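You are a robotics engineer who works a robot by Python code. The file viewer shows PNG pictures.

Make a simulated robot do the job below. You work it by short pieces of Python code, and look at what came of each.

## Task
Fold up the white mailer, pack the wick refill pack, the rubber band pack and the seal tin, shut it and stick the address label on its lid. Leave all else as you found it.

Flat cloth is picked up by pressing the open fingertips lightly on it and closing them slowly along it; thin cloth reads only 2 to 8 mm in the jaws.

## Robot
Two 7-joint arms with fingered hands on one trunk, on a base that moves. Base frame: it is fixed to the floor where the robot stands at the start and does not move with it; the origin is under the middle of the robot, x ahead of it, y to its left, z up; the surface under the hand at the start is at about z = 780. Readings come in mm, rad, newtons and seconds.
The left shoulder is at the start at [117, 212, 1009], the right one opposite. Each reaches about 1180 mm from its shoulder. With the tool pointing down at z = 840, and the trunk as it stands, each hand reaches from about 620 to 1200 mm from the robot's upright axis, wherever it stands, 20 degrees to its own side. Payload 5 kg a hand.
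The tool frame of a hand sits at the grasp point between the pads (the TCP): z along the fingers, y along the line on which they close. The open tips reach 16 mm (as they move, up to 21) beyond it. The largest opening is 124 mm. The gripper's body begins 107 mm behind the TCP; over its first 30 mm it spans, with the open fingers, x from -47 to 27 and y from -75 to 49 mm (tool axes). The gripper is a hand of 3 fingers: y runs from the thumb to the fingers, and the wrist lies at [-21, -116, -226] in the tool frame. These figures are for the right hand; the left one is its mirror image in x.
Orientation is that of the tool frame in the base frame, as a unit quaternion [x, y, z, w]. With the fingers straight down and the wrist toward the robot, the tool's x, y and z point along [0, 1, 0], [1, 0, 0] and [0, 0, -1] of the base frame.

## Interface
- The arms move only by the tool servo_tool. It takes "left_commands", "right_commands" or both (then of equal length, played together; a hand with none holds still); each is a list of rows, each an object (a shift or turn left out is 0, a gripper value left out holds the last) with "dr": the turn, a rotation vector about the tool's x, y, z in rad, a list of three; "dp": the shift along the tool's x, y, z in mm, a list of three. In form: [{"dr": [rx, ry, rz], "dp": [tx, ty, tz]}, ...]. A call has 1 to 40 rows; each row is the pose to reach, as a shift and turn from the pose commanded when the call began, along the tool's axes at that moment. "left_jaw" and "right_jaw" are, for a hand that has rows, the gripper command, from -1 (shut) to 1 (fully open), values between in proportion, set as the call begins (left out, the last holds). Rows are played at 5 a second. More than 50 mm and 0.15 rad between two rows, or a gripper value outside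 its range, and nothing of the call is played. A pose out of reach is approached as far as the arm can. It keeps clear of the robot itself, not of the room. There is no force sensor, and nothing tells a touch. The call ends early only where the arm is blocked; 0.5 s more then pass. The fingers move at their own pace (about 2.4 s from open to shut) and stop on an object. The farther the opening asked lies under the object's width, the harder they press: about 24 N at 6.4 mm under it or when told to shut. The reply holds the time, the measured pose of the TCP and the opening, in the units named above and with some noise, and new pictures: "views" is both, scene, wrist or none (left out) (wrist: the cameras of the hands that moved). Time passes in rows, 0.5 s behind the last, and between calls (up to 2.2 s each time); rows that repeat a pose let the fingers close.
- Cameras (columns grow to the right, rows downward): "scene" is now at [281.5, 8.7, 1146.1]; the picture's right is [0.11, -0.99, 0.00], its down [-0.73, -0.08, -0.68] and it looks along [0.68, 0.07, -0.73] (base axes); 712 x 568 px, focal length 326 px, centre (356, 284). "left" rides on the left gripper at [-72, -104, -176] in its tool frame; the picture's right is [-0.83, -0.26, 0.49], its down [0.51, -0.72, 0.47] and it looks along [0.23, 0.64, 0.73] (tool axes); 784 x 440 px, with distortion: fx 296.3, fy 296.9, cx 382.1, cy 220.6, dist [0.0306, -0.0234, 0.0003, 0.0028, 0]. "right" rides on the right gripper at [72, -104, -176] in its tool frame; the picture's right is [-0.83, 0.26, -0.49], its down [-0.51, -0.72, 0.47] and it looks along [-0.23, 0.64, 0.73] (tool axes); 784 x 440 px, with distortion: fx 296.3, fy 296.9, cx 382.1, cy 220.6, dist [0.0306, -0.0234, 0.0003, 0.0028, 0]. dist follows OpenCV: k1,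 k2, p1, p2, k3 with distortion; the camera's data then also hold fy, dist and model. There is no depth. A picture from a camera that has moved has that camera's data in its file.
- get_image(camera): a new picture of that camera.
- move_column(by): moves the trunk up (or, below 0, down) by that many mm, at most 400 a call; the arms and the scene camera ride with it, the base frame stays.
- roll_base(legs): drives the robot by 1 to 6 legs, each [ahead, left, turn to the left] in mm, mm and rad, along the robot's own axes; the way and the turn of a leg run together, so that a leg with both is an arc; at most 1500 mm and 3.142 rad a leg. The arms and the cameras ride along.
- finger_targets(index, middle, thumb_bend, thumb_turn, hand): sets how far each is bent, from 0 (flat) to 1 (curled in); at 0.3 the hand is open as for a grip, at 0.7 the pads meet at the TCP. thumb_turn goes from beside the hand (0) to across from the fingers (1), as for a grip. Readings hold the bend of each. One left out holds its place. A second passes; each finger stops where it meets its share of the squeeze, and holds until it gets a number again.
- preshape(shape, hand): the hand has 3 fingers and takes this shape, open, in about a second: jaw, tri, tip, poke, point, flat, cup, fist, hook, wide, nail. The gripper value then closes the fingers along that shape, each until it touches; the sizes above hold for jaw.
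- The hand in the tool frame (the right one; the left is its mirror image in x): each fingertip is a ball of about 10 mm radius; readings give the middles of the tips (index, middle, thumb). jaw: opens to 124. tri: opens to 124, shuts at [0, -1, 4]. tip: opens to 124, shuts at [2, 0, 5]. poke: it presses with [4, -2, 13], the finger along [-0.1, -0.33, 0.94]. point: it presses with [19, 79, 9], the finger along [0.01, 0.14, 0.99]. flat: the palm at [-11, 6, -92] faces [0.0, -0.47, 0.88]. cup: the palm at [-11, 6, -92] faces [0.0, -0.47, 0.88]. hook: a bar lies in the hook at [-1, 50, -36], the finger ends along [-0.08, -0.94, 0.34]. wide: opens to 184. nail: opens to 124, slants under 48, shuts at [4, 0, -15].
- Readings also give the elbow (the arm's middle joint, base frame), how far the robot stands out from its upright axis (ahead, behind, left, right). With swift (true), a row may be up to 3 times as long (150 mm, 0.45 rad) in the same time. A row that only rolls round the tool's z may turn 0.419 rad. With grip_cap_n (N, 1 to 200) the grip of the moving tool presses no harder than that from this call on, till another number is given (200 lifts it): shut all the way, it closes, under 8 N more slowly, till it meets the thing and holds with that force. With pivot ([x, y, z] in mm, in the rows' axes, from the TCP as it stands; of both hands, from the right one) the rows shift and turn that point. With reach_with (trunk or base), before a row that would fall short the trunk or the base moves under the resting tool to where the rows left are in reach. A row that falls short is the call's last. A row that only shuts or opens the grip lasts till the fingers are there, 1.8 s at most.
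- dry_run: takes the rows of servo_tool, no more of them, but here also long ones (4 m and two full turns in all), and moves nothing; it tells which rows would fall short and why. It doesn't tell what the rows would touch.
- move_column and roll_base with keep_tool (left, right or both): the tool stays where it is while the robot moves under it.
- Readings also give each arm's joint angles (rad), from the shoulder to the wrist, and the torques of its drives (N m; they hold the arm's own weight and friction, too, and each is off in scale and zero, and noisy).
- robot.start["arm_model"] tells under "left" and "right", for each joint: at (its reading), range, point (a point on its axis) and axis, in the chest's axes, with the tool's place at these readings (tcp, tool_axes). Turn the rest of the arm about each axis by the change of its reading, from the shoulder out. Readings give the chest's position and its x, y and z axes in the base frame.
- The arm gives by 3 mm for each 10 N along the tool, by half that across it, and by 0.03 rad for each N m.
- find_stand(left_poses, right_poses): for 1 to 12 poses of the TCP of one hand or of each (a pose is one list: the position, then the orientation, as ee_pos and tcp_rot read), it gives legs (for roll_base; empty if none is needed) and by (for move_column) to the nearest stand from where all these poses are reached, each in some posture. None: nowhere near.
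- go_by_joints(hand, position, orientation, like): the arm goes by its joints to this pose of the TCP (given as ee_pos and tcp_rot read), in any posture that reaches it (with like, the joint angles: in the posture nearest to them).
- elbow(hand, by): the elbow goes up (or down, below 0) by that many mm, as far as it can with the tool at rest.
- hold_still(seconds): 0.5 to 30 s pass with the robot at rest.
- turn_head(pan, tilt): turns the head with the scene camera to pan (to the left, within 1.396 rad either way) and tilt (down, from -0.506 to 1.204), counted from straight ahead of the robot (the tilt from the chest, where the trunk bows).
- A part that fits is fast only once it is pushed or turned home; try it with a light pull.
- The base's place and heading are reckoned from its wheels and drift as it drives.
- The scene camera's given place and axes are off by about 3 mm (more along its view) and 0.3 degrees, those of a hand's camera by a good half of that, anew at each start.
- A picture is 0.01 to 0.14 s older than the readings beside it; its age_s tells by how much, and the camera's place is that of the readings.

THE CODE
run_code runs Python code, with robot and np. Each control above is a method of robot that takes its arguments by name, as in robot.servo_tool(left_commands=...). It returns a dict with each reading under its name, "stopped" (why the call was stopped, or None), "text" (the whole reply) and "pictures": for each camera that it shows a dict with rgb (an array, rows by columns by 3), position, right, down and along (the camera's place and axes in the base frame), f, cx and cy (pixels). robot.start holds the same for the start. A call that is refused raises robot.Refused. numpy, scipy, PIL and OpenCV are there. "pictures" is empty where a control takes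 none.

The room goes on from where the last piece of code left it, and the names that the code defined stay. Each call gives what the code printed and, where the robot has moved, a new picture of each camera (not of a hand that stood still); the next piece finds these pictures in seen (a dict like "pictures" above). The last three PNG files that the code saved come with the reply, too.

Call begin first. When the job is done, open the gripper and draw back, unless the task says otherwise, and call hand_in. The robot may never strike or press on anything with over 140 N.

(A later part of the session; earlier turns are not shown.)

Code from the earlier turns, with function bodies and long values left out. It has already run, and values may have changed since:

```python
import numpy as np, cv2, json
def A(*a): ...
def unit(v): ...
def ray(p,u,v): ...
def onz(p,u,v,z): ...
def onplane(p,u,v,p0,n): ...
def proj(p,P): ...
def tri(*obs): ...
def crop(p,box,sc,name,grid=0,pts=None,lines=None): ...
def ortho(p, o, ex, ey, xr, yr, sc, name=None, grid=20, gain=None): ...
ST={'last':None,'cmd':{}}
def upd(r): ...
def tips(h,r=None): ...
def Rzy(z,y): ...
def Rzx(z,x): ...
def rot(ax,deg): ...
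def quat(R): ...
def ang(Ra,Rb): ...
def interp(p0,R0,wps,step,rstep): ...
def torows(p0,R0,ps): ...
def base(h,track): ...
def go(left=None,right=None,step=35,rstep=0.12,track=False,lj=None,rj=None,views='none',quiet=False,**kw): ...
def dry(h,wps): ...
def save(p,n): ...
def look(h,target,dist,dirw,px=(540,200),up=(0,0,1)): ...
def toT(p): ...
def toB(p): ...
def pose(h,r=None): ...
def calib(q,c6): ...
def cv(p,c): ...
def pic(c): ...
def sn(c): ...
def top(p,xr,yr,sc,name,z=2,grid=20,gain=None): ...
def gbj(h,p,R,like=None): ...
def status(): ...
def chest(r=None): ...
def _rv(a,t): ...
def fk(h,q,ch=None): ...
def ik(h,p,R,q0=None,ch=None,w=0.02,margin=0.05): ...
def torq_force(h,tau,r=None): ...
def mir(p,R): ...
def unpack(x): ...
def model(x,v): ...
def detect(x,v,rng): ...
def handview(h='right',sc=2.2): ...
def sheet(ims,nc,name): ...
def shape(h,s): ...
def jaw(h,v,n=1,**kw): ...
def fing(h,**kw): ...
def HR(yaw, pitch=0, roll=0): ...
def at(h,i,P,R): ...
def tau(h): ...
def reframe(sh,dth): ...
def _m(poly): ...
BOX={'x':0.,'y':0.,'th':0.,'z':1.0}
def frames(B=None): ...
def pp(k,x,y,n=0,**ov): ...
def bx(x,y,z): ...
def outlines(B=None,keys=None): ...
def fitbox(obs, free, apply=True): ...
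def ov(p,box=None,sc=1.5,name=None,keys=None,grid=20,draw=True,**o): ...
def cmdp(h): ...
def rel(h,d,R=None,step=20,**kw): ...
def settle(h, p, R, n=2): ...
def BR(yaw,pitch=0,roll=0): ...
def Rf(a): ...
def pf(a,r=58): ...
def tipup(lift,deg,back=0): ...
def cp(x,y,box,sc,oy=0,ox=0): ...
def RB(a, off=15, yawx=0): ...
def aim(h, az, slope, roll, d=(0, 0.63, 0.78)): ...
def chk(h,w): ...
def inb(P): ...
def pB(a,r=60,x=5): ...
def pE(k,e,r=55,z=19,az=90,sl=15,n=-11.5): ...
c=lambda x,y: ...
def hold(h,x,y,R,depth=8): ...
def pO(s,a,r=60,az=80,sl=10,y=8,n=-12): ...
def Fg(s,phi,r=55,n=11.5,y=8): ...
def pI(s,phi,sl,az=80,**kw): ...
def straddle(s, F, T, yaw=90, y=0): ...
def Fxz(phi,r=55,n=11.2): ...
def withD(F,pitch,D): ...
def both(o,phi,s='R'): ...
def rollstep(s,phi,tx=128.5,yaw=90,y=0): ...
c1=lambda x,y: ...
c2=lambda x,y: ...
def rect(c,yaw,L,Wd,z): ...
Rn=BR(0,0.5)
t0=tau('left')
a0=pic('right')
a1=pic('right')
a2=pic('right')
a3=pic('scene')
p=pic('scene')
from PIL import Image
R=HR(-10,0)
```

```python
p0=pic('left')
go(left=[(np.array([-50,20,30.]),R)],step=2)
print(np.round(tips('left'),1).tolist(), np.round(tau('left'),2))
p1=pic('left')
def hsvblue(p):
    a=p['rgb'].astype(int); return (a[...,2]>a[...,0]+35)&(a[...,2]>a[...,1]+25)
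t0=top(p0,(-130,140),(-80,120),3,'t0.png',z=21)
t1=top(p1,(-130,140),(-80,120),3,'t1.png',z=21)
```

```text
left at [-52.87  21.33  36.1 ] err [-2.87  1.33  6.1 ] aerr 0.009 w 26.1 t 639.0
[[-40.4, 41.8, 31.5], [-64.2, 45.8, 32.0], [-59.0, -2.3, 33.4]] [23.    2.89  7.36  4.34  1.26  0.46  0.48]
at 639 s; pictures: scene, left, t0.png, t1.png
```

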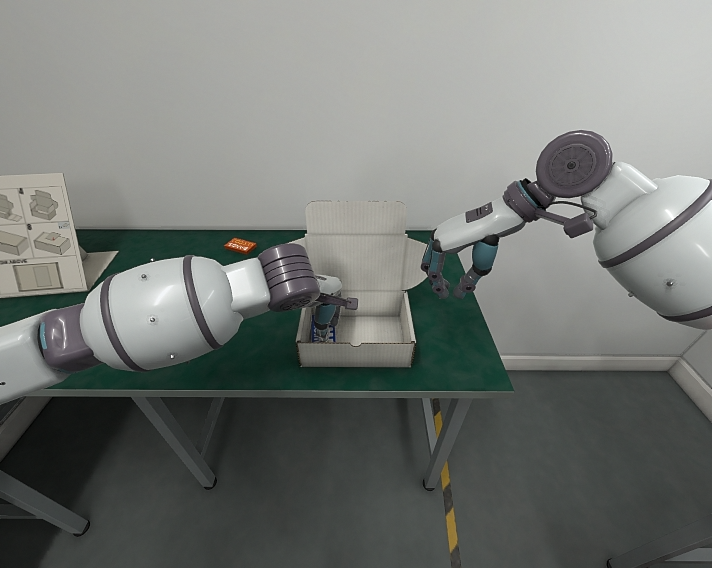

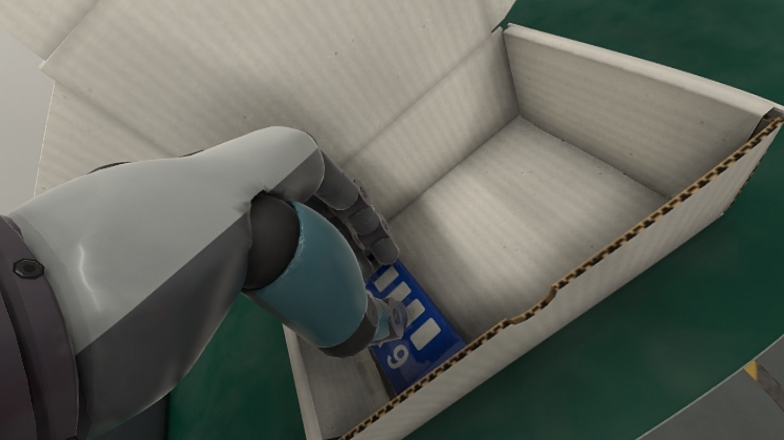

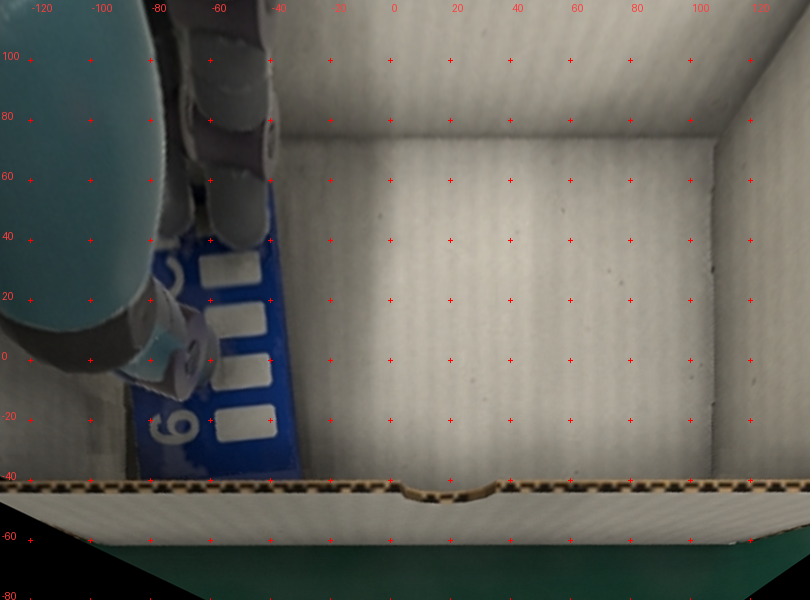

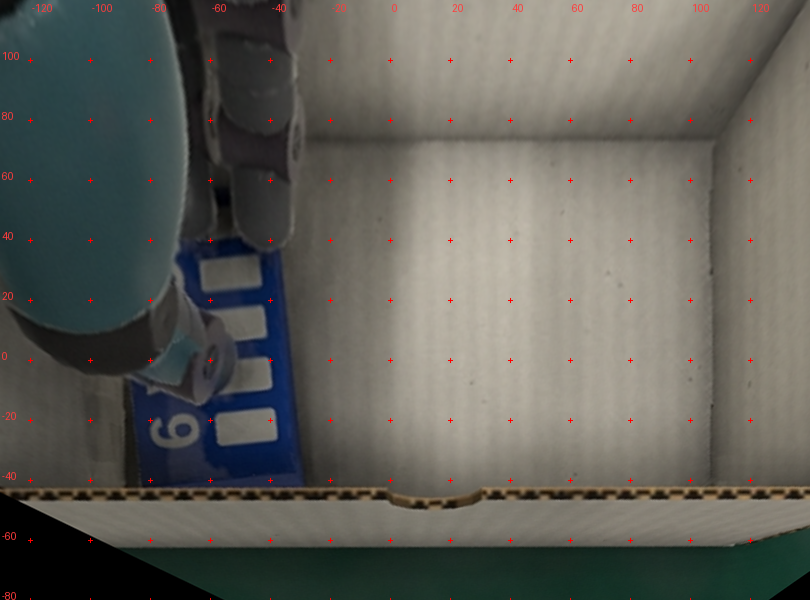

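```python
R=HR(-10,0)
go(left=[(np.array([-53,20,60.]),R)],step=10)
go(left=[(np.array([-60,20,170.]),R),(np.array([-200,0,190.]),HR(-20,0.2)),(np.array([-300,20,190.]),HR(-23,0.5))],
   right=[(np.array([290,-90,220.]),BR(70))],lj=0.25)
r=robot.turn_head(pan=0.65,tilt=0.6); upd(r)
p=pic('scene')
Image.fromarray(p['rgb']).resize((1424,1136),Image.LANCZOS).save('s101.png')
print(r['text'][:1500])
```

```text
left at [-51.23  18.54  46.4 ] err [  1.77  -1.46 -13.6 ] aerr 0.009 w 23.3 t 640.0
left at [-298.64   19.24  188.7 ] err [ 1.36 -0.76 -1.3 ] aerr 0.005 w 76.4 t 643.0
right at [290.6  -89.19 218.8 ] err [ 0.6   0.81 -1.2 ] aerr 0.004 w 6.4 t 643.0
t: 644.4
left_ee_pos: [700.6, 85.5, 971.8]
left_tcp_rot: [0.923, 0.386, 0.005, 0.006]
left_gripper_width: 76.4
left_shape: jaw
left_bend: [0.45, 0.45, 0.46, 1.0]
left_fingertips: [[-8.6, 48.5, 5.5], [16.0, 48.4, 5.2], [-0.3, -49.0, 3.3]]
left_joint angles: [1.721, 1.197, -1.121, 1.981, 1.25, -1.094, 0.382]
left_joint torques: [30.89, 10.49, 18.89, 2.0, -0.15, 1.03, 0.31]
left_elbow: [408.9, 560.6, 1135.7]
right_ee_pos: [383.8, -422.5, 1001.9]
right_tcp_rot: [0.356, 0.935, 0.001, 0.0]
right_gripper_width: 6.4
right_shape: jaw
right_bend: [0.68, 0.68, 0.68, 1.0]
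right_fingertips: [[8.3, 13.8, 5.2], [-14.6, 13.1, 4.9], [-0.2, -14.5, 4.4]]
right_joint angles: [1.349, 1.161, -0.597, 2.039, 1.737, -1.354, -0.48]
right_joint torques: [23.87, 19.25, 14.71, 3.76, 1.1, 1.09, 0.3]
right_elbow: [-81.2, -629.2, 1078.9]
trunk travel left (down, up): [-393.0, 170.0]
robot x, y, heading: [-82.6, 63.4, -0.377]
stands out: [813.0, 273.0, 734.0, 737.0]
chest position: [-25.2, 40.5, 1206.5]
chest axes: [[0.8049, -0.3155, -0.5025], [0.365, 0.931, 0.0], [0.4679, -0.1834, 0.8646]]
head pan, tilt: [0.648, 0.602]
at 644 s; pictures: scene, right, left, s101.png
```

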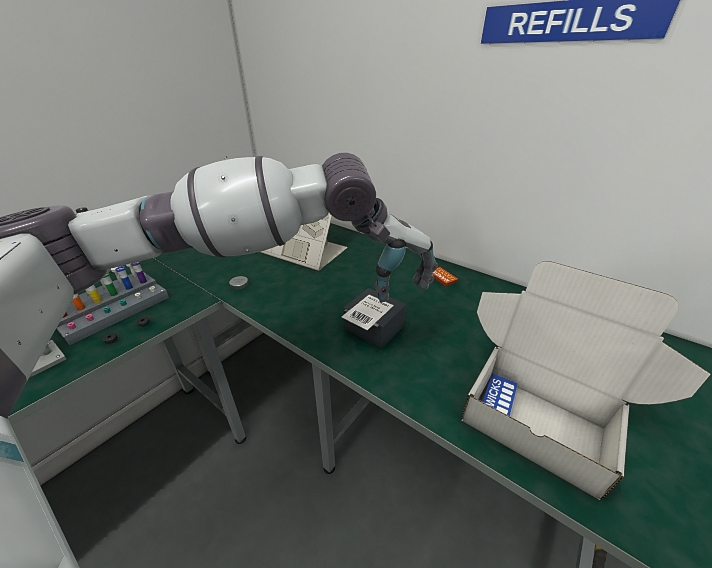

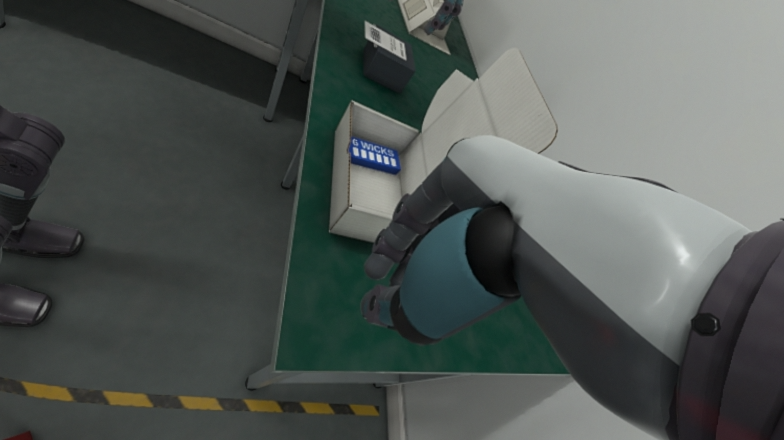

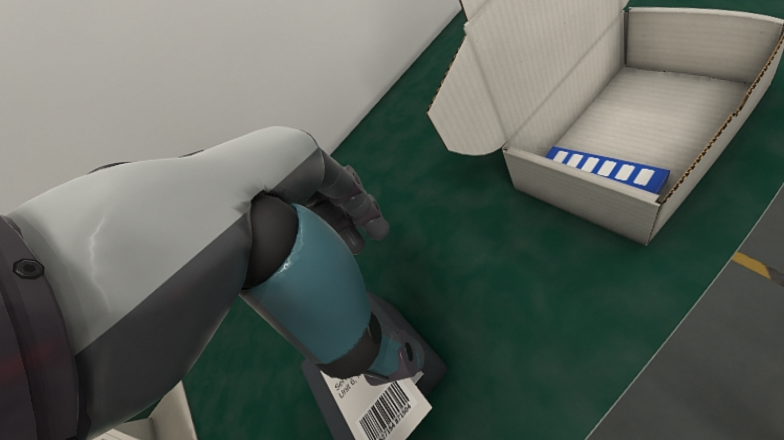

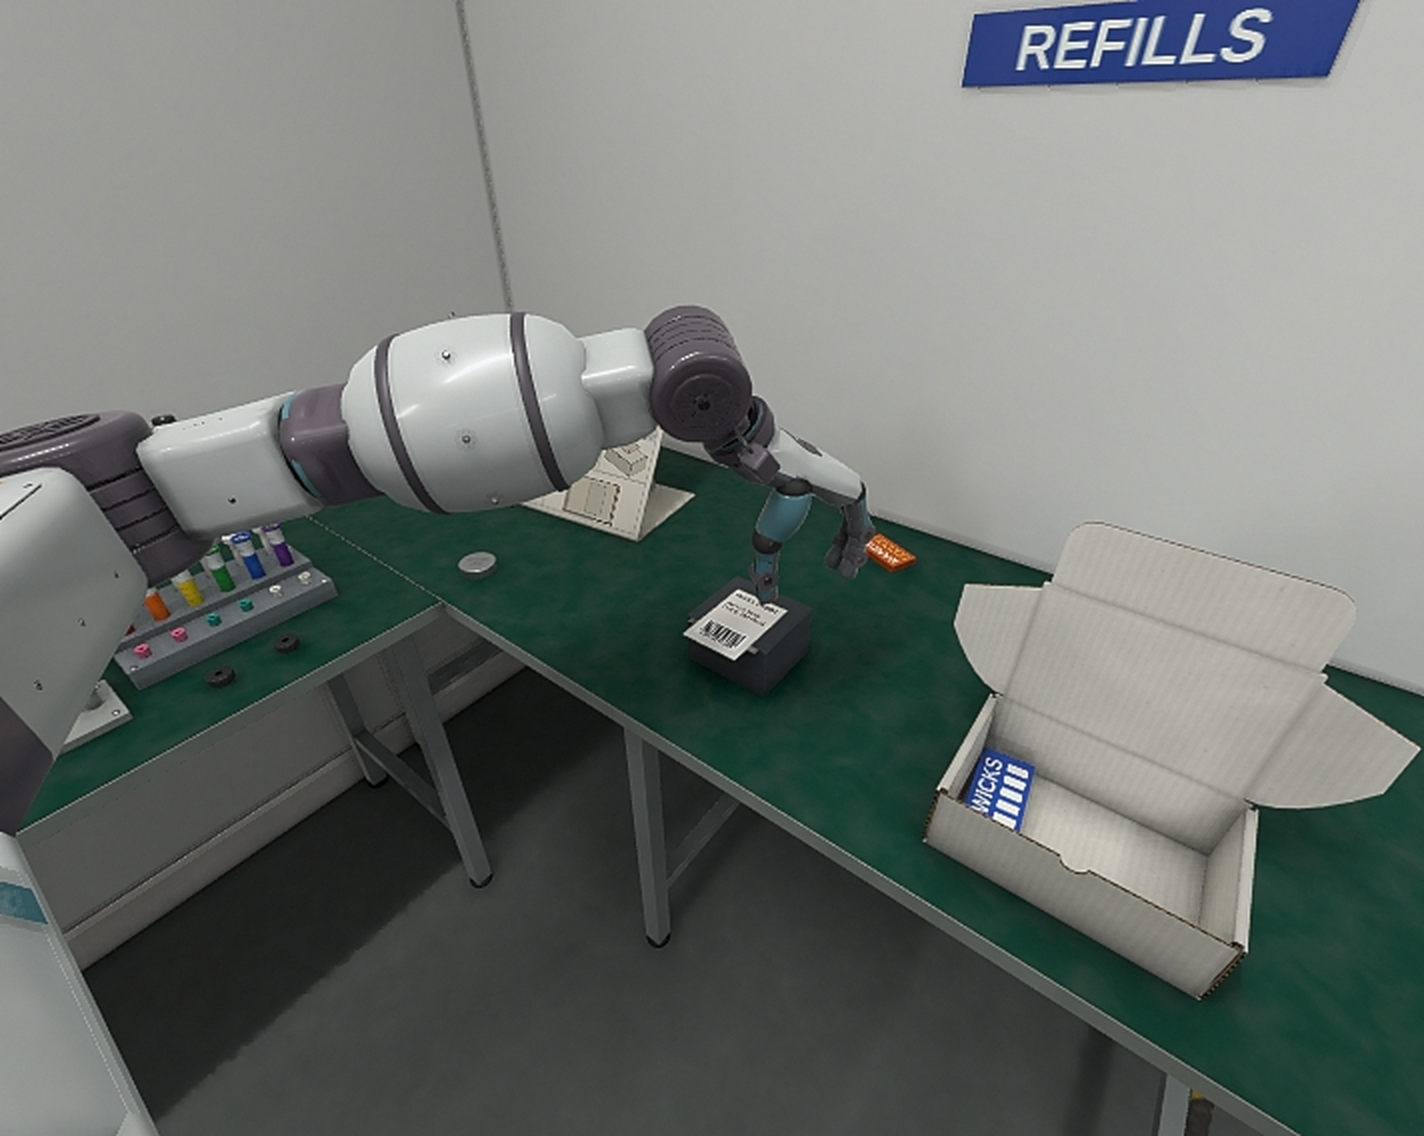

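```python
r=robot.roll_base(legs=[[180,0,0]]); upd(r); ST['cmd'].clear()
print(r['stopped']); status()
r=robot.turn_head(pan=0.3,tilt=0.6); upd(r)
R=HR(-23,0.7)
print(dry('left',[(np.array([-400,330,120.]),R),(np.array([-357,396,100.]),R),(np.array([-357,396,14.]),R)]))
go(left=[(np.array([-440,320,120.]),R)])
ps=pic('scene'); pl=pic('left')
top(ps,(-460,-250),(300,500),4,'t0.png',z=12)
top(pl,(-460,-250),(300,500),4,'t1.png',z=12)
```

```text
None
left [-302.13  199.31  190.2 ] jaw [0.45, 0.45, 0.46, 1.0] q [1.721, 1.197, -1.121, 1.981, 1.25, -1.094, 0.382] elbow [-638.29 -250.44  352.9 ]
  tips [[-275.3, 240.7, 185.5], [-298.0, 250.2, 185.8], [-320.9, 154.1, 186.1]]
right [286.41  91.57 218.7 ] jaw [0.68, 0.68, 0.68, 1.0] q [1.349, 1.161, -0.597, 2.039, 1.737, -1.354, -0.48] elbow [ 649.71 -262.23  293.6 ]
  tips [[270.6, 88.5, 213.5], [279.1, 109.8, 213.8], [300.1, 86.8, 214.3]]
every row is in reach
left fingertips at the last pose, as now bent (base frame): [[1101.0, -37.0, 792.0], [1118.0, -20.0, 792.0], [1037.0, 37.0, 792.0]]
left at [-439.32  319.35  120.4 ] err [ 0.68 -0.65  0.4 ] aerr 0.004 w 76.4 t 649.6
at 650 s; pictures: scene, right, left, t0.png, t1.png
```

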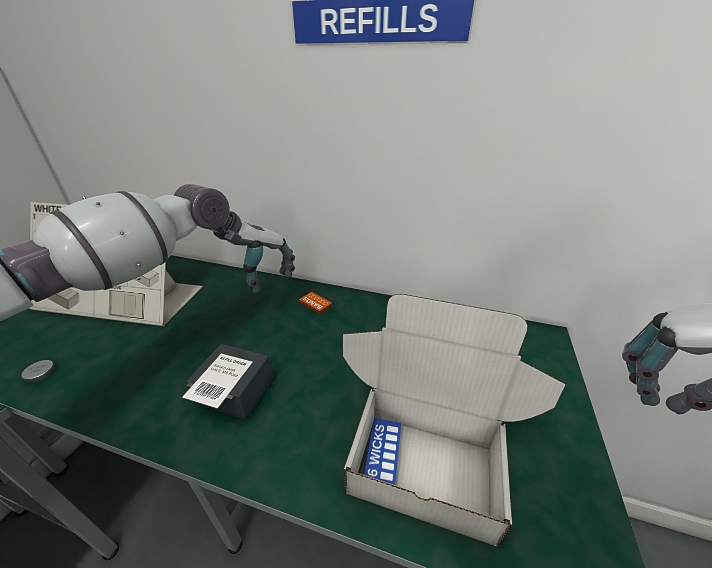

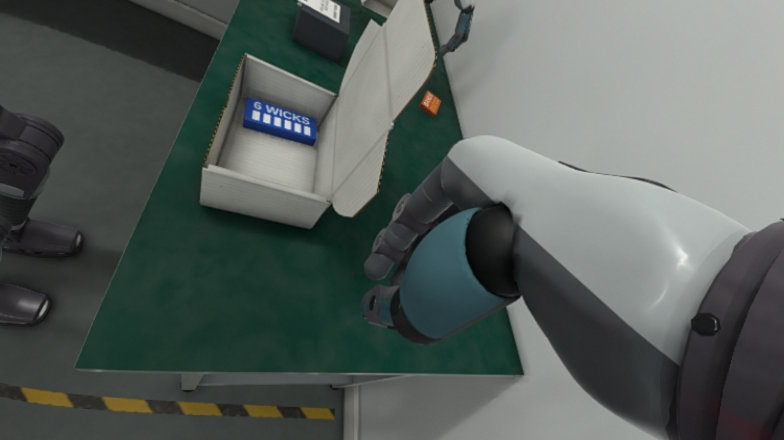

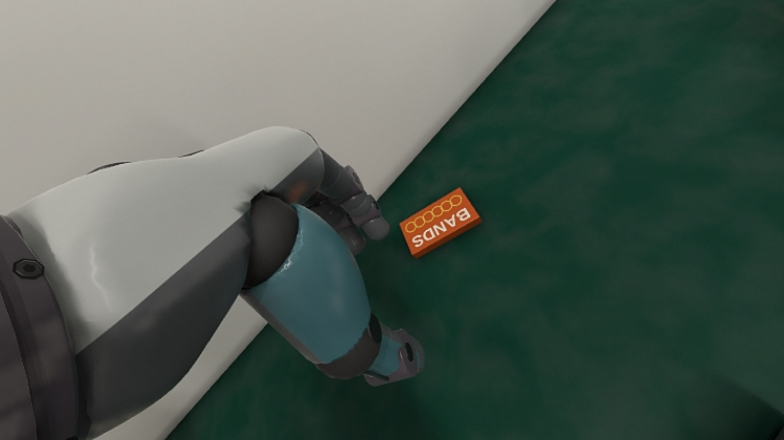

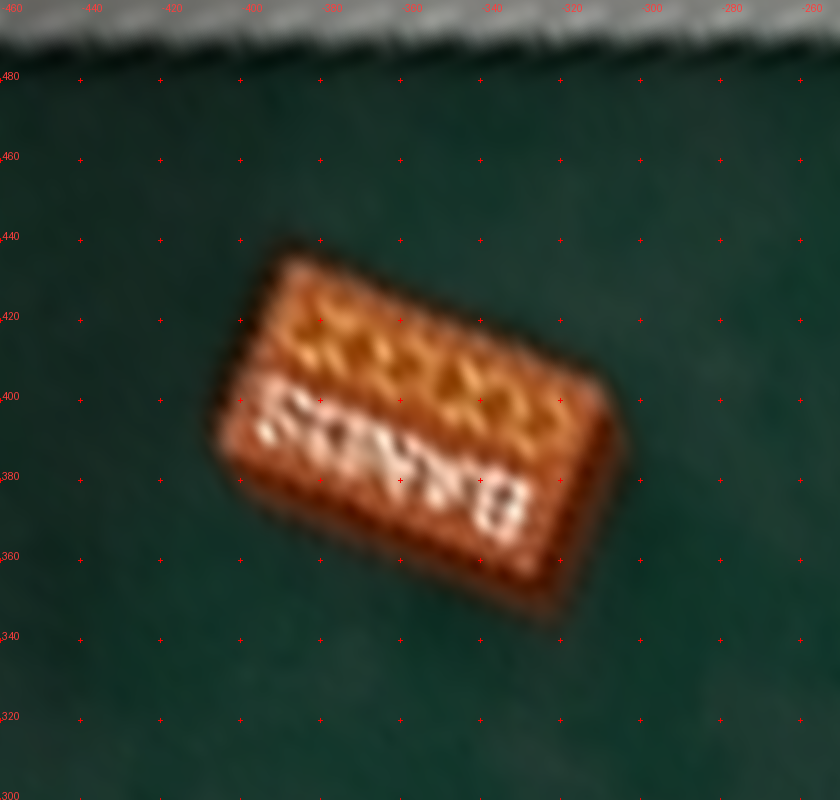

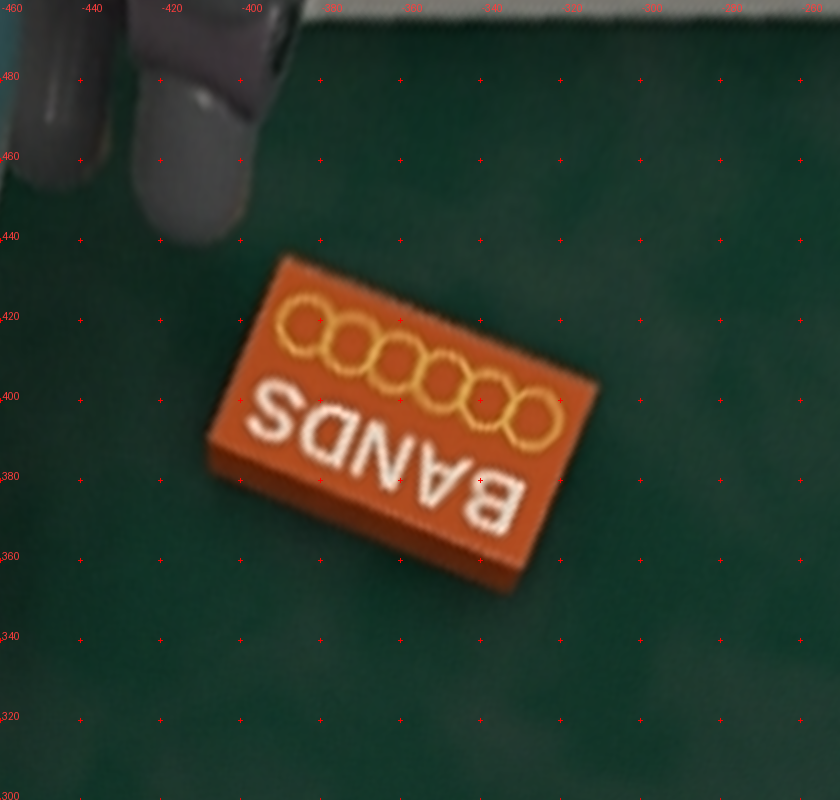

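```python
R=HR(-22.5,0.7)
c=np.array([-359,397.,0])
go(left=[(c+[-10,-10,100],R),(c+[0,0,60],R)],step=25)
settle('left',c+[0,0,45],R)
go(left=[(c+[0,0,18],R)],step=7)
settle('left',c+[0,0,15.5],R)
print(np.round(tips('left'),1).tolist(), np.round(tau('left'),1))
pl=pic('left'); top(pl,(-460,-250),(300,500),4,'t1.png',z=12)
```

```text
left at [-359.89  396.79   57.  ] err [-0.89 -0.21 -3.  ] aerr 0.007 w 76.4 t 651.3
left at [-357.94  396.48   20.4 ] err [ 1.06 -0.52  2.4 ] aerr 0.004 w 76.4 t 654.3
[[-331.5, 437.9, 10.2], [-354.3, 447.2, 10.6], [-376.6, 351.0, 10.7]] [44.4 10.5 17.8  4.8  0.2  1.2  0.3]
at 655 s; pictures: scene, left, t1.png
```

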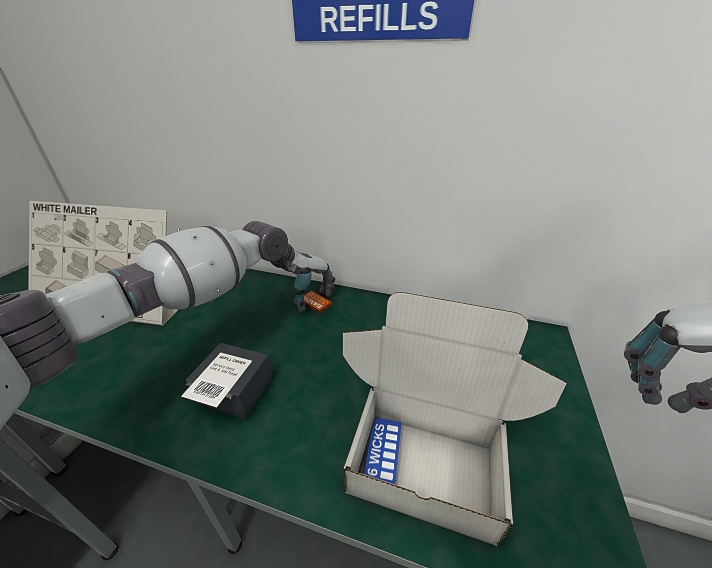

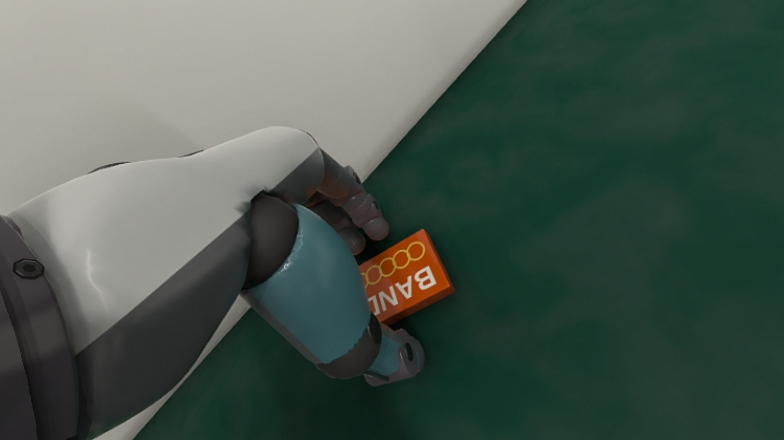

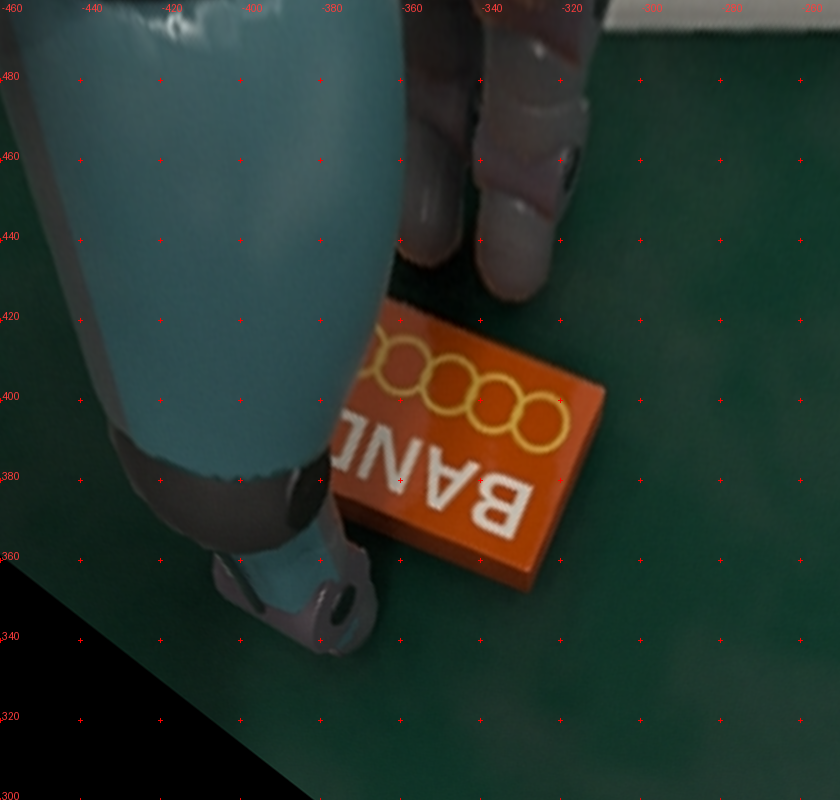

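```python
jaw('left',-1,2,grip_cap_n=12)
print(np.round(tips('left'),1).tolist(), np.round(tau('left'),1))
status()
go(left=[(c+[0,0,45],R)],step=6)
pl=pic('left'); top(pl,(-460,-250),(300,500),4,'t1.png',z=42)
status()
```

```text
[[-339.2, 419.6, 10.6], [-362.7, 428.4, 10.9], [-371.4, 362.5, 10.6]] [44.5 11.5 17.4  4.6  0.3  1.   0.3]
left [-357.96  396.26   15.2 ] jaw [0.58, 0.58, 0.55, 1.0] q [1.642, 0.848, -1.183, 1.253, 1.311, -0.85, -0.059] elbow [-539.51 -132.92  273.9 ]
  tips [[-339.2, 419.6, 10.6], [-362.7, 428.4, 10.9], [-371.4, 362.5, 10.6]]
right [286.87  91.76 219.  ] jaw [0.68, 0.68, 0.68, 1.0] q [1.353, 1.161, -0.595, 2.039, 1.737, -1.356, -0.478] elbow [ 650.85 -258.87  293.2 ]
  tips [[271.1, 88.7, 213.8], [279.5, 110.0, 214.1], [300.6, 87.0, 214.6]]
left at [-360.45  396.03   46.3 ] err [-1.45 -0.97  1.3 ] aerr 0.002 w 40.9 t 659.1
left [-360.45  396.03   46.3 ] jaw [0.58, 0.58, 0.57, 1.0] q [1.67, 0.859, -1.166, 1.274, 1.319, -0.901, -0.051] elbow [-544.89 -131.82  289.1 ]
  tips [[-341.7, 419.4, 41.6], [-365.3, 428.1, 41.8], [-373.8, 362.2, 41.9]]
right [286.97  91.79 219.  ] jaw [0.68, 0.68, 0.68, 1.0] q [1.353, 1.161, -0.595, 2.039, 1.737, -1.356, -0.478] elbow [ 650.85 -258.87  293.2 ]
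  tips [[271.2, 88.7, 213.8], [279.6, 110.0, 214.1], [300.7, 87.0, 214.6]]
at 659 s; pictures: scene, left, t1.png
```

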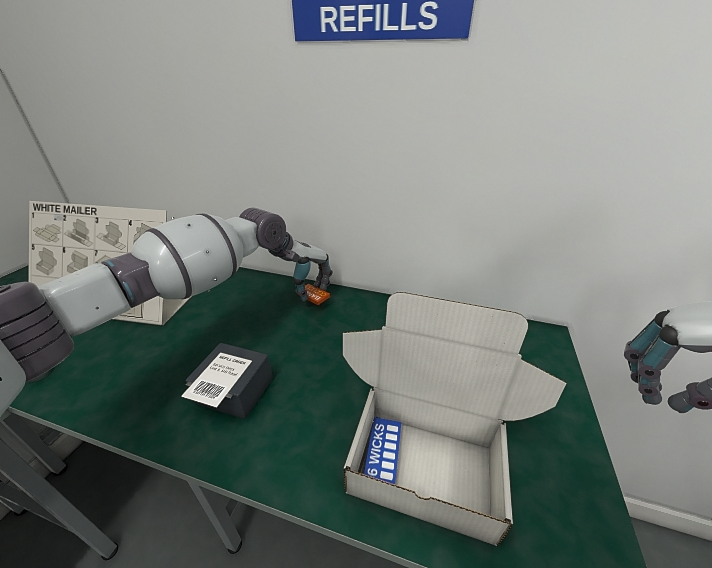

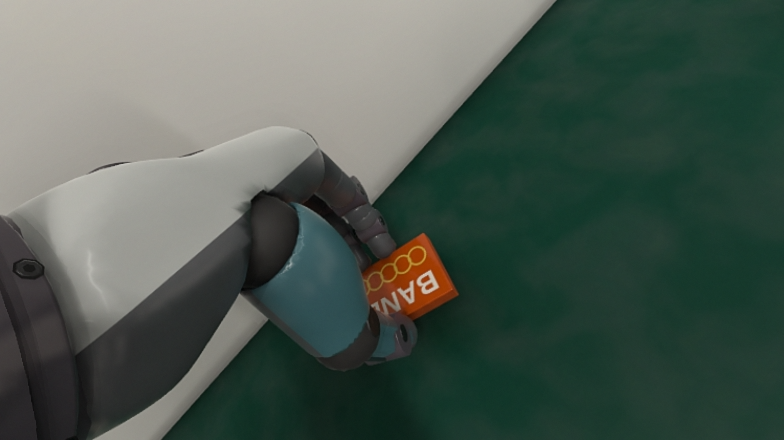

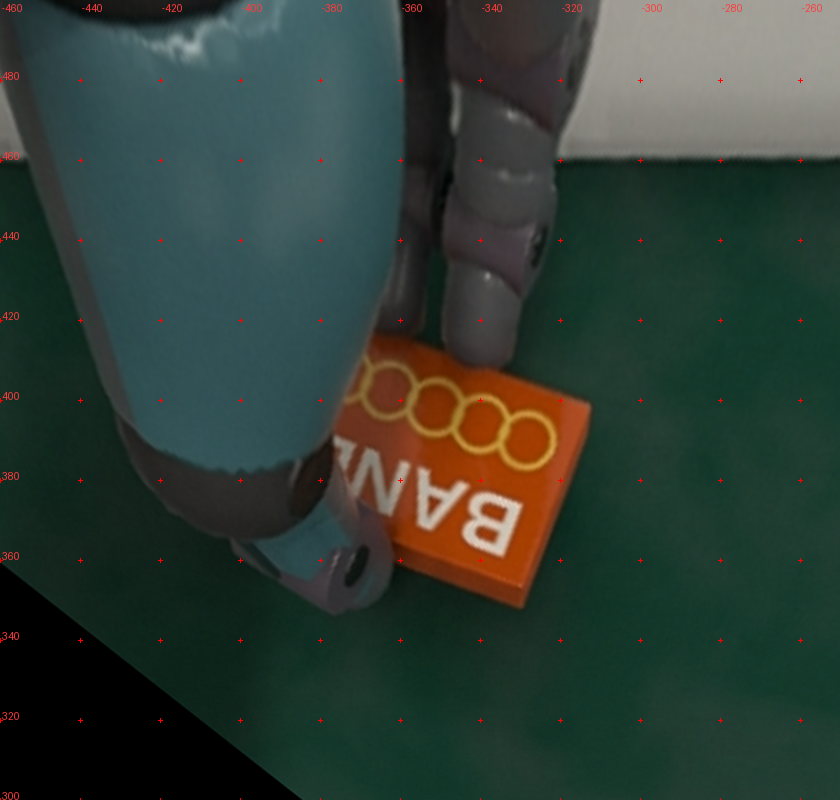

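```python
go(left=[(c+[0,0,150],R),(np.array([-320,220,190.]),HR(-40,0.7))],step=25)
r=robot.turn_head(pan=0.9,tilt=0.6); upd(r)
ps=pic('scene'); top(ps,(-960,-800),(-100,60),5,'t0.png',z=12)
r=robot.roll_base(legs=[[-180,0,0]]); upd(r); ST['cmd'].clear()
r=robot.turn_head(pan=0.0,tilt=0.7); upd(r)
status()
ps=pic('scene'); ov(ps,(260,180,470,390),5,'a.png')
```

```text
left at [-318.85  219.37  190.8 ] err [ 1.15 -0.63  0.8 ] aerr 0.005 w 40.9 t 662.2
left [-319.95   38.14  188.8 ] jaw [0.58, 0.59, 0.57, 1.0] q [1.728, 1.166, -1.103, 1.817, 1.532, -1.073, -0.113] elbow [-632.13 -417.64  350.4 ]
  tips [[-295.4, 54.9, 183.8], [-313.4, 68.7, 184.4], [-343.0, 10.0, 184.4]]
right [287.39 -88.95 220.4 ] jaw [0.68, 0.68, 0.68, 1.0] q [1.353, 1.161, -0.595, 2.039, 1.737, -1.356, -0.478] elbow [ 654.01 -443.81  292.1 ]
  tips [[271.6, -92.1, 215.2], [280.0, -70.8, 215.5], [301.1, -93.7, 216.0]]
at 667 s; pictures: scene, right, left, t0.png, a.png
```

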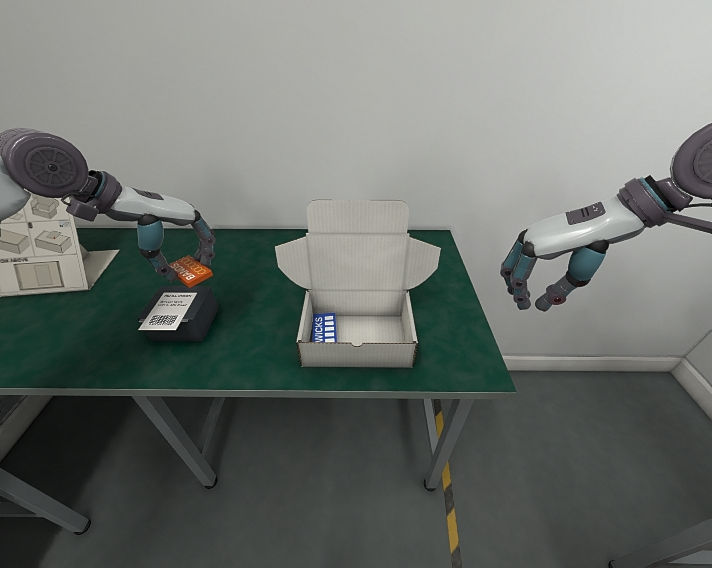

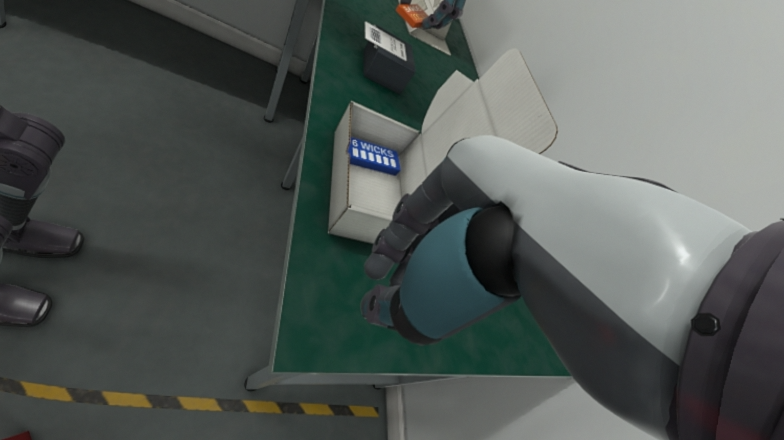

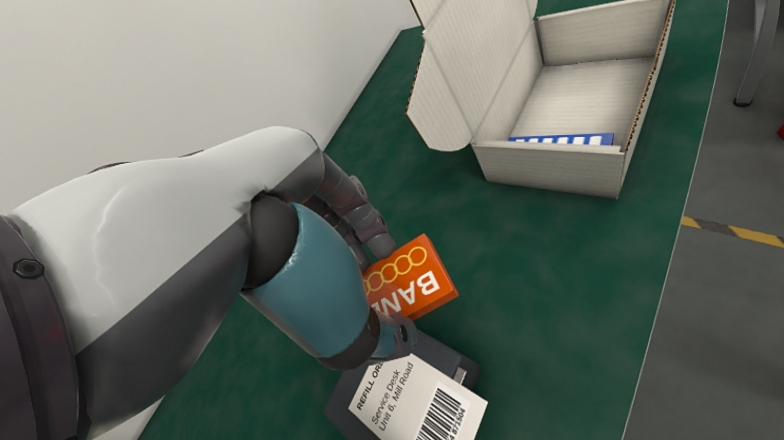

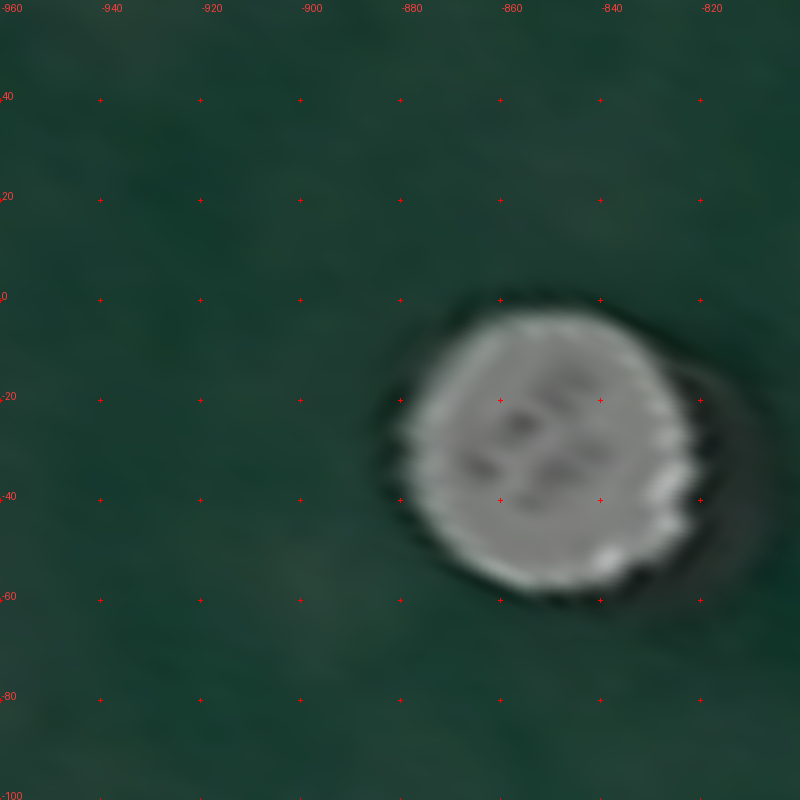

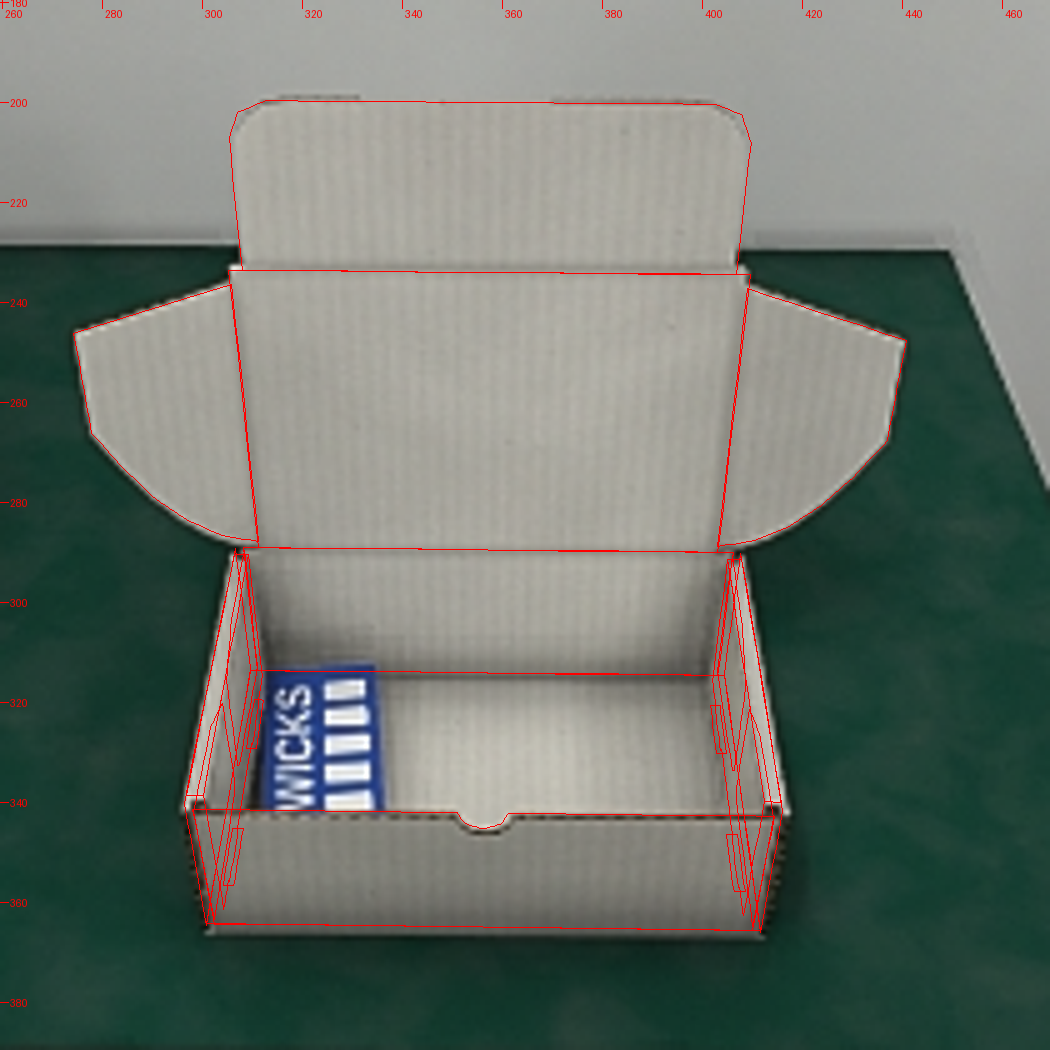

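```python
R=HR(-88,0.7)
w=[(np.array([-200,-20,190.]),HR(-65,0.7)),(np.array([-60,0,170.]),R),(np.array([19,13,150.]),R),(np.array([19,13,90.]),R)]
print(dry('left',w+[(np.array([19,13,17.]),R)]))
go(left=w,step=28)
settle('left',np.array([19,13,70.]),R)
pl=pic('left'); top(pl,(-130,140),(-80,120),3,'t1.png',z=66)
```

```text
every row is in reach
left fingertips at the last pose, as now bent (base frame): [[562.0, -231.0, 795.0], [583.0, -239.0, 795.0], [591.0, -174.0, 796.0]]
left at [19.55 14.84 89.2 ] err [ 0.55  1.84 -0.8 ] aerr 0.006 w 41.2 t 671.2
at 673 s; pictures: scene, left, t1.png
```

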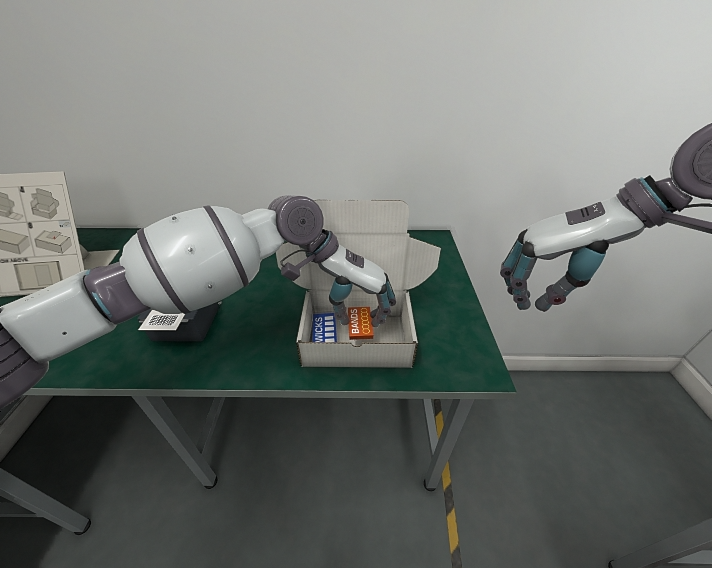

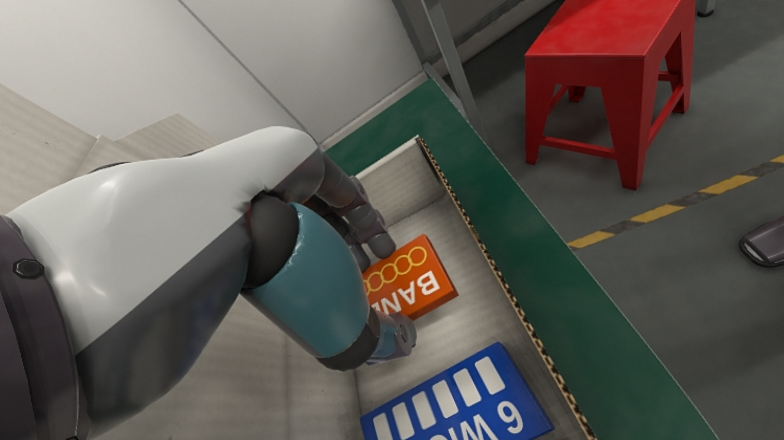

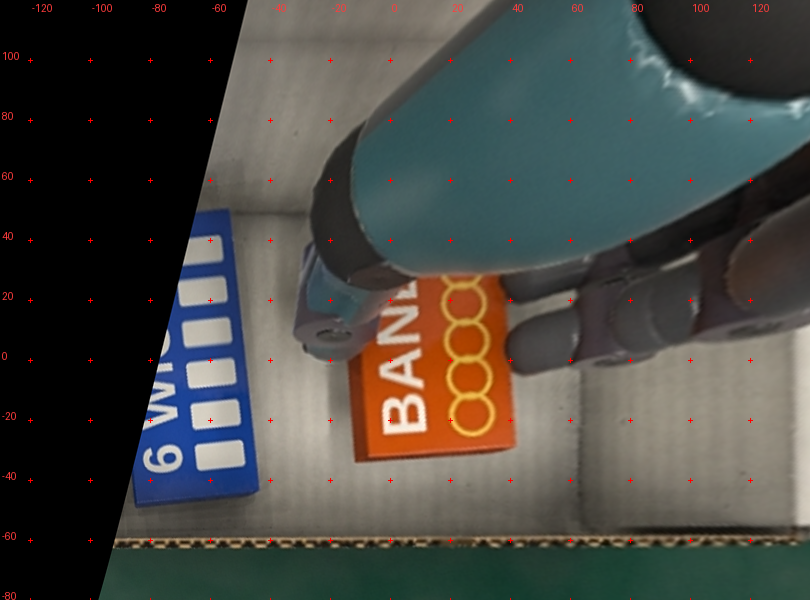

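```python
go(left=[(np.array([19,15,30.]),R)],step=10)
go(left=[(np.array([19,15,19.]),R)],step=4)
settle('left',np.array([19,15,16.5]),R)
print(np.round(tips('left'),1).tolist(), np.round(tau('left'),1))
jaw('left',-0.12,2)
print(np.round(tips('left'),1).tolist(), np.round(tau('left'),1))
go(left=[(np.array([19,15,50.]),R)],step=8)
go(left=[(np.array([19,13,150.]),R)],step=25)
pl=pic('left'); top(pl,(-130,140),(-80,120),3,'t1.png',z=14)
```

```text
left at [17.94 14.31 30.4 ] err [-1.06 -0.69  0.4 ] aerr 0.009 w 41.2 t 674.0
left at [20.06 14.93 19.  ] err [ 1.06 -0.07  0.  ] aerr 0.007 w 41.2 t 674.9
[[48.4, 8.3, 13.5], [46.8, 32.4, 14.1], [-16.8, 13.6, 13.8]] [38.1  5.7 14.6  4.6 -0.  -0.1  0.2]
[[54.6, 8.4, 12.2], [53.9, 31.8, 12.4], [-22.1, 13.7, 13.4]] [39.2  6.3 16.3  5.1  0.3  0.2 -0. ]
left at [16.93 17.14 46.3 ] err [-2.07  2.14 -3.7 ] aerr 0.009 w 54.5 t 679.0
left at [ 21.48  10.77 153.3 ] err [ 2.48 -2.23  3.3 ] aerr 0.004 w 54.5 t 680.3
at 680 s; pictures: scene, left, t1.png
```

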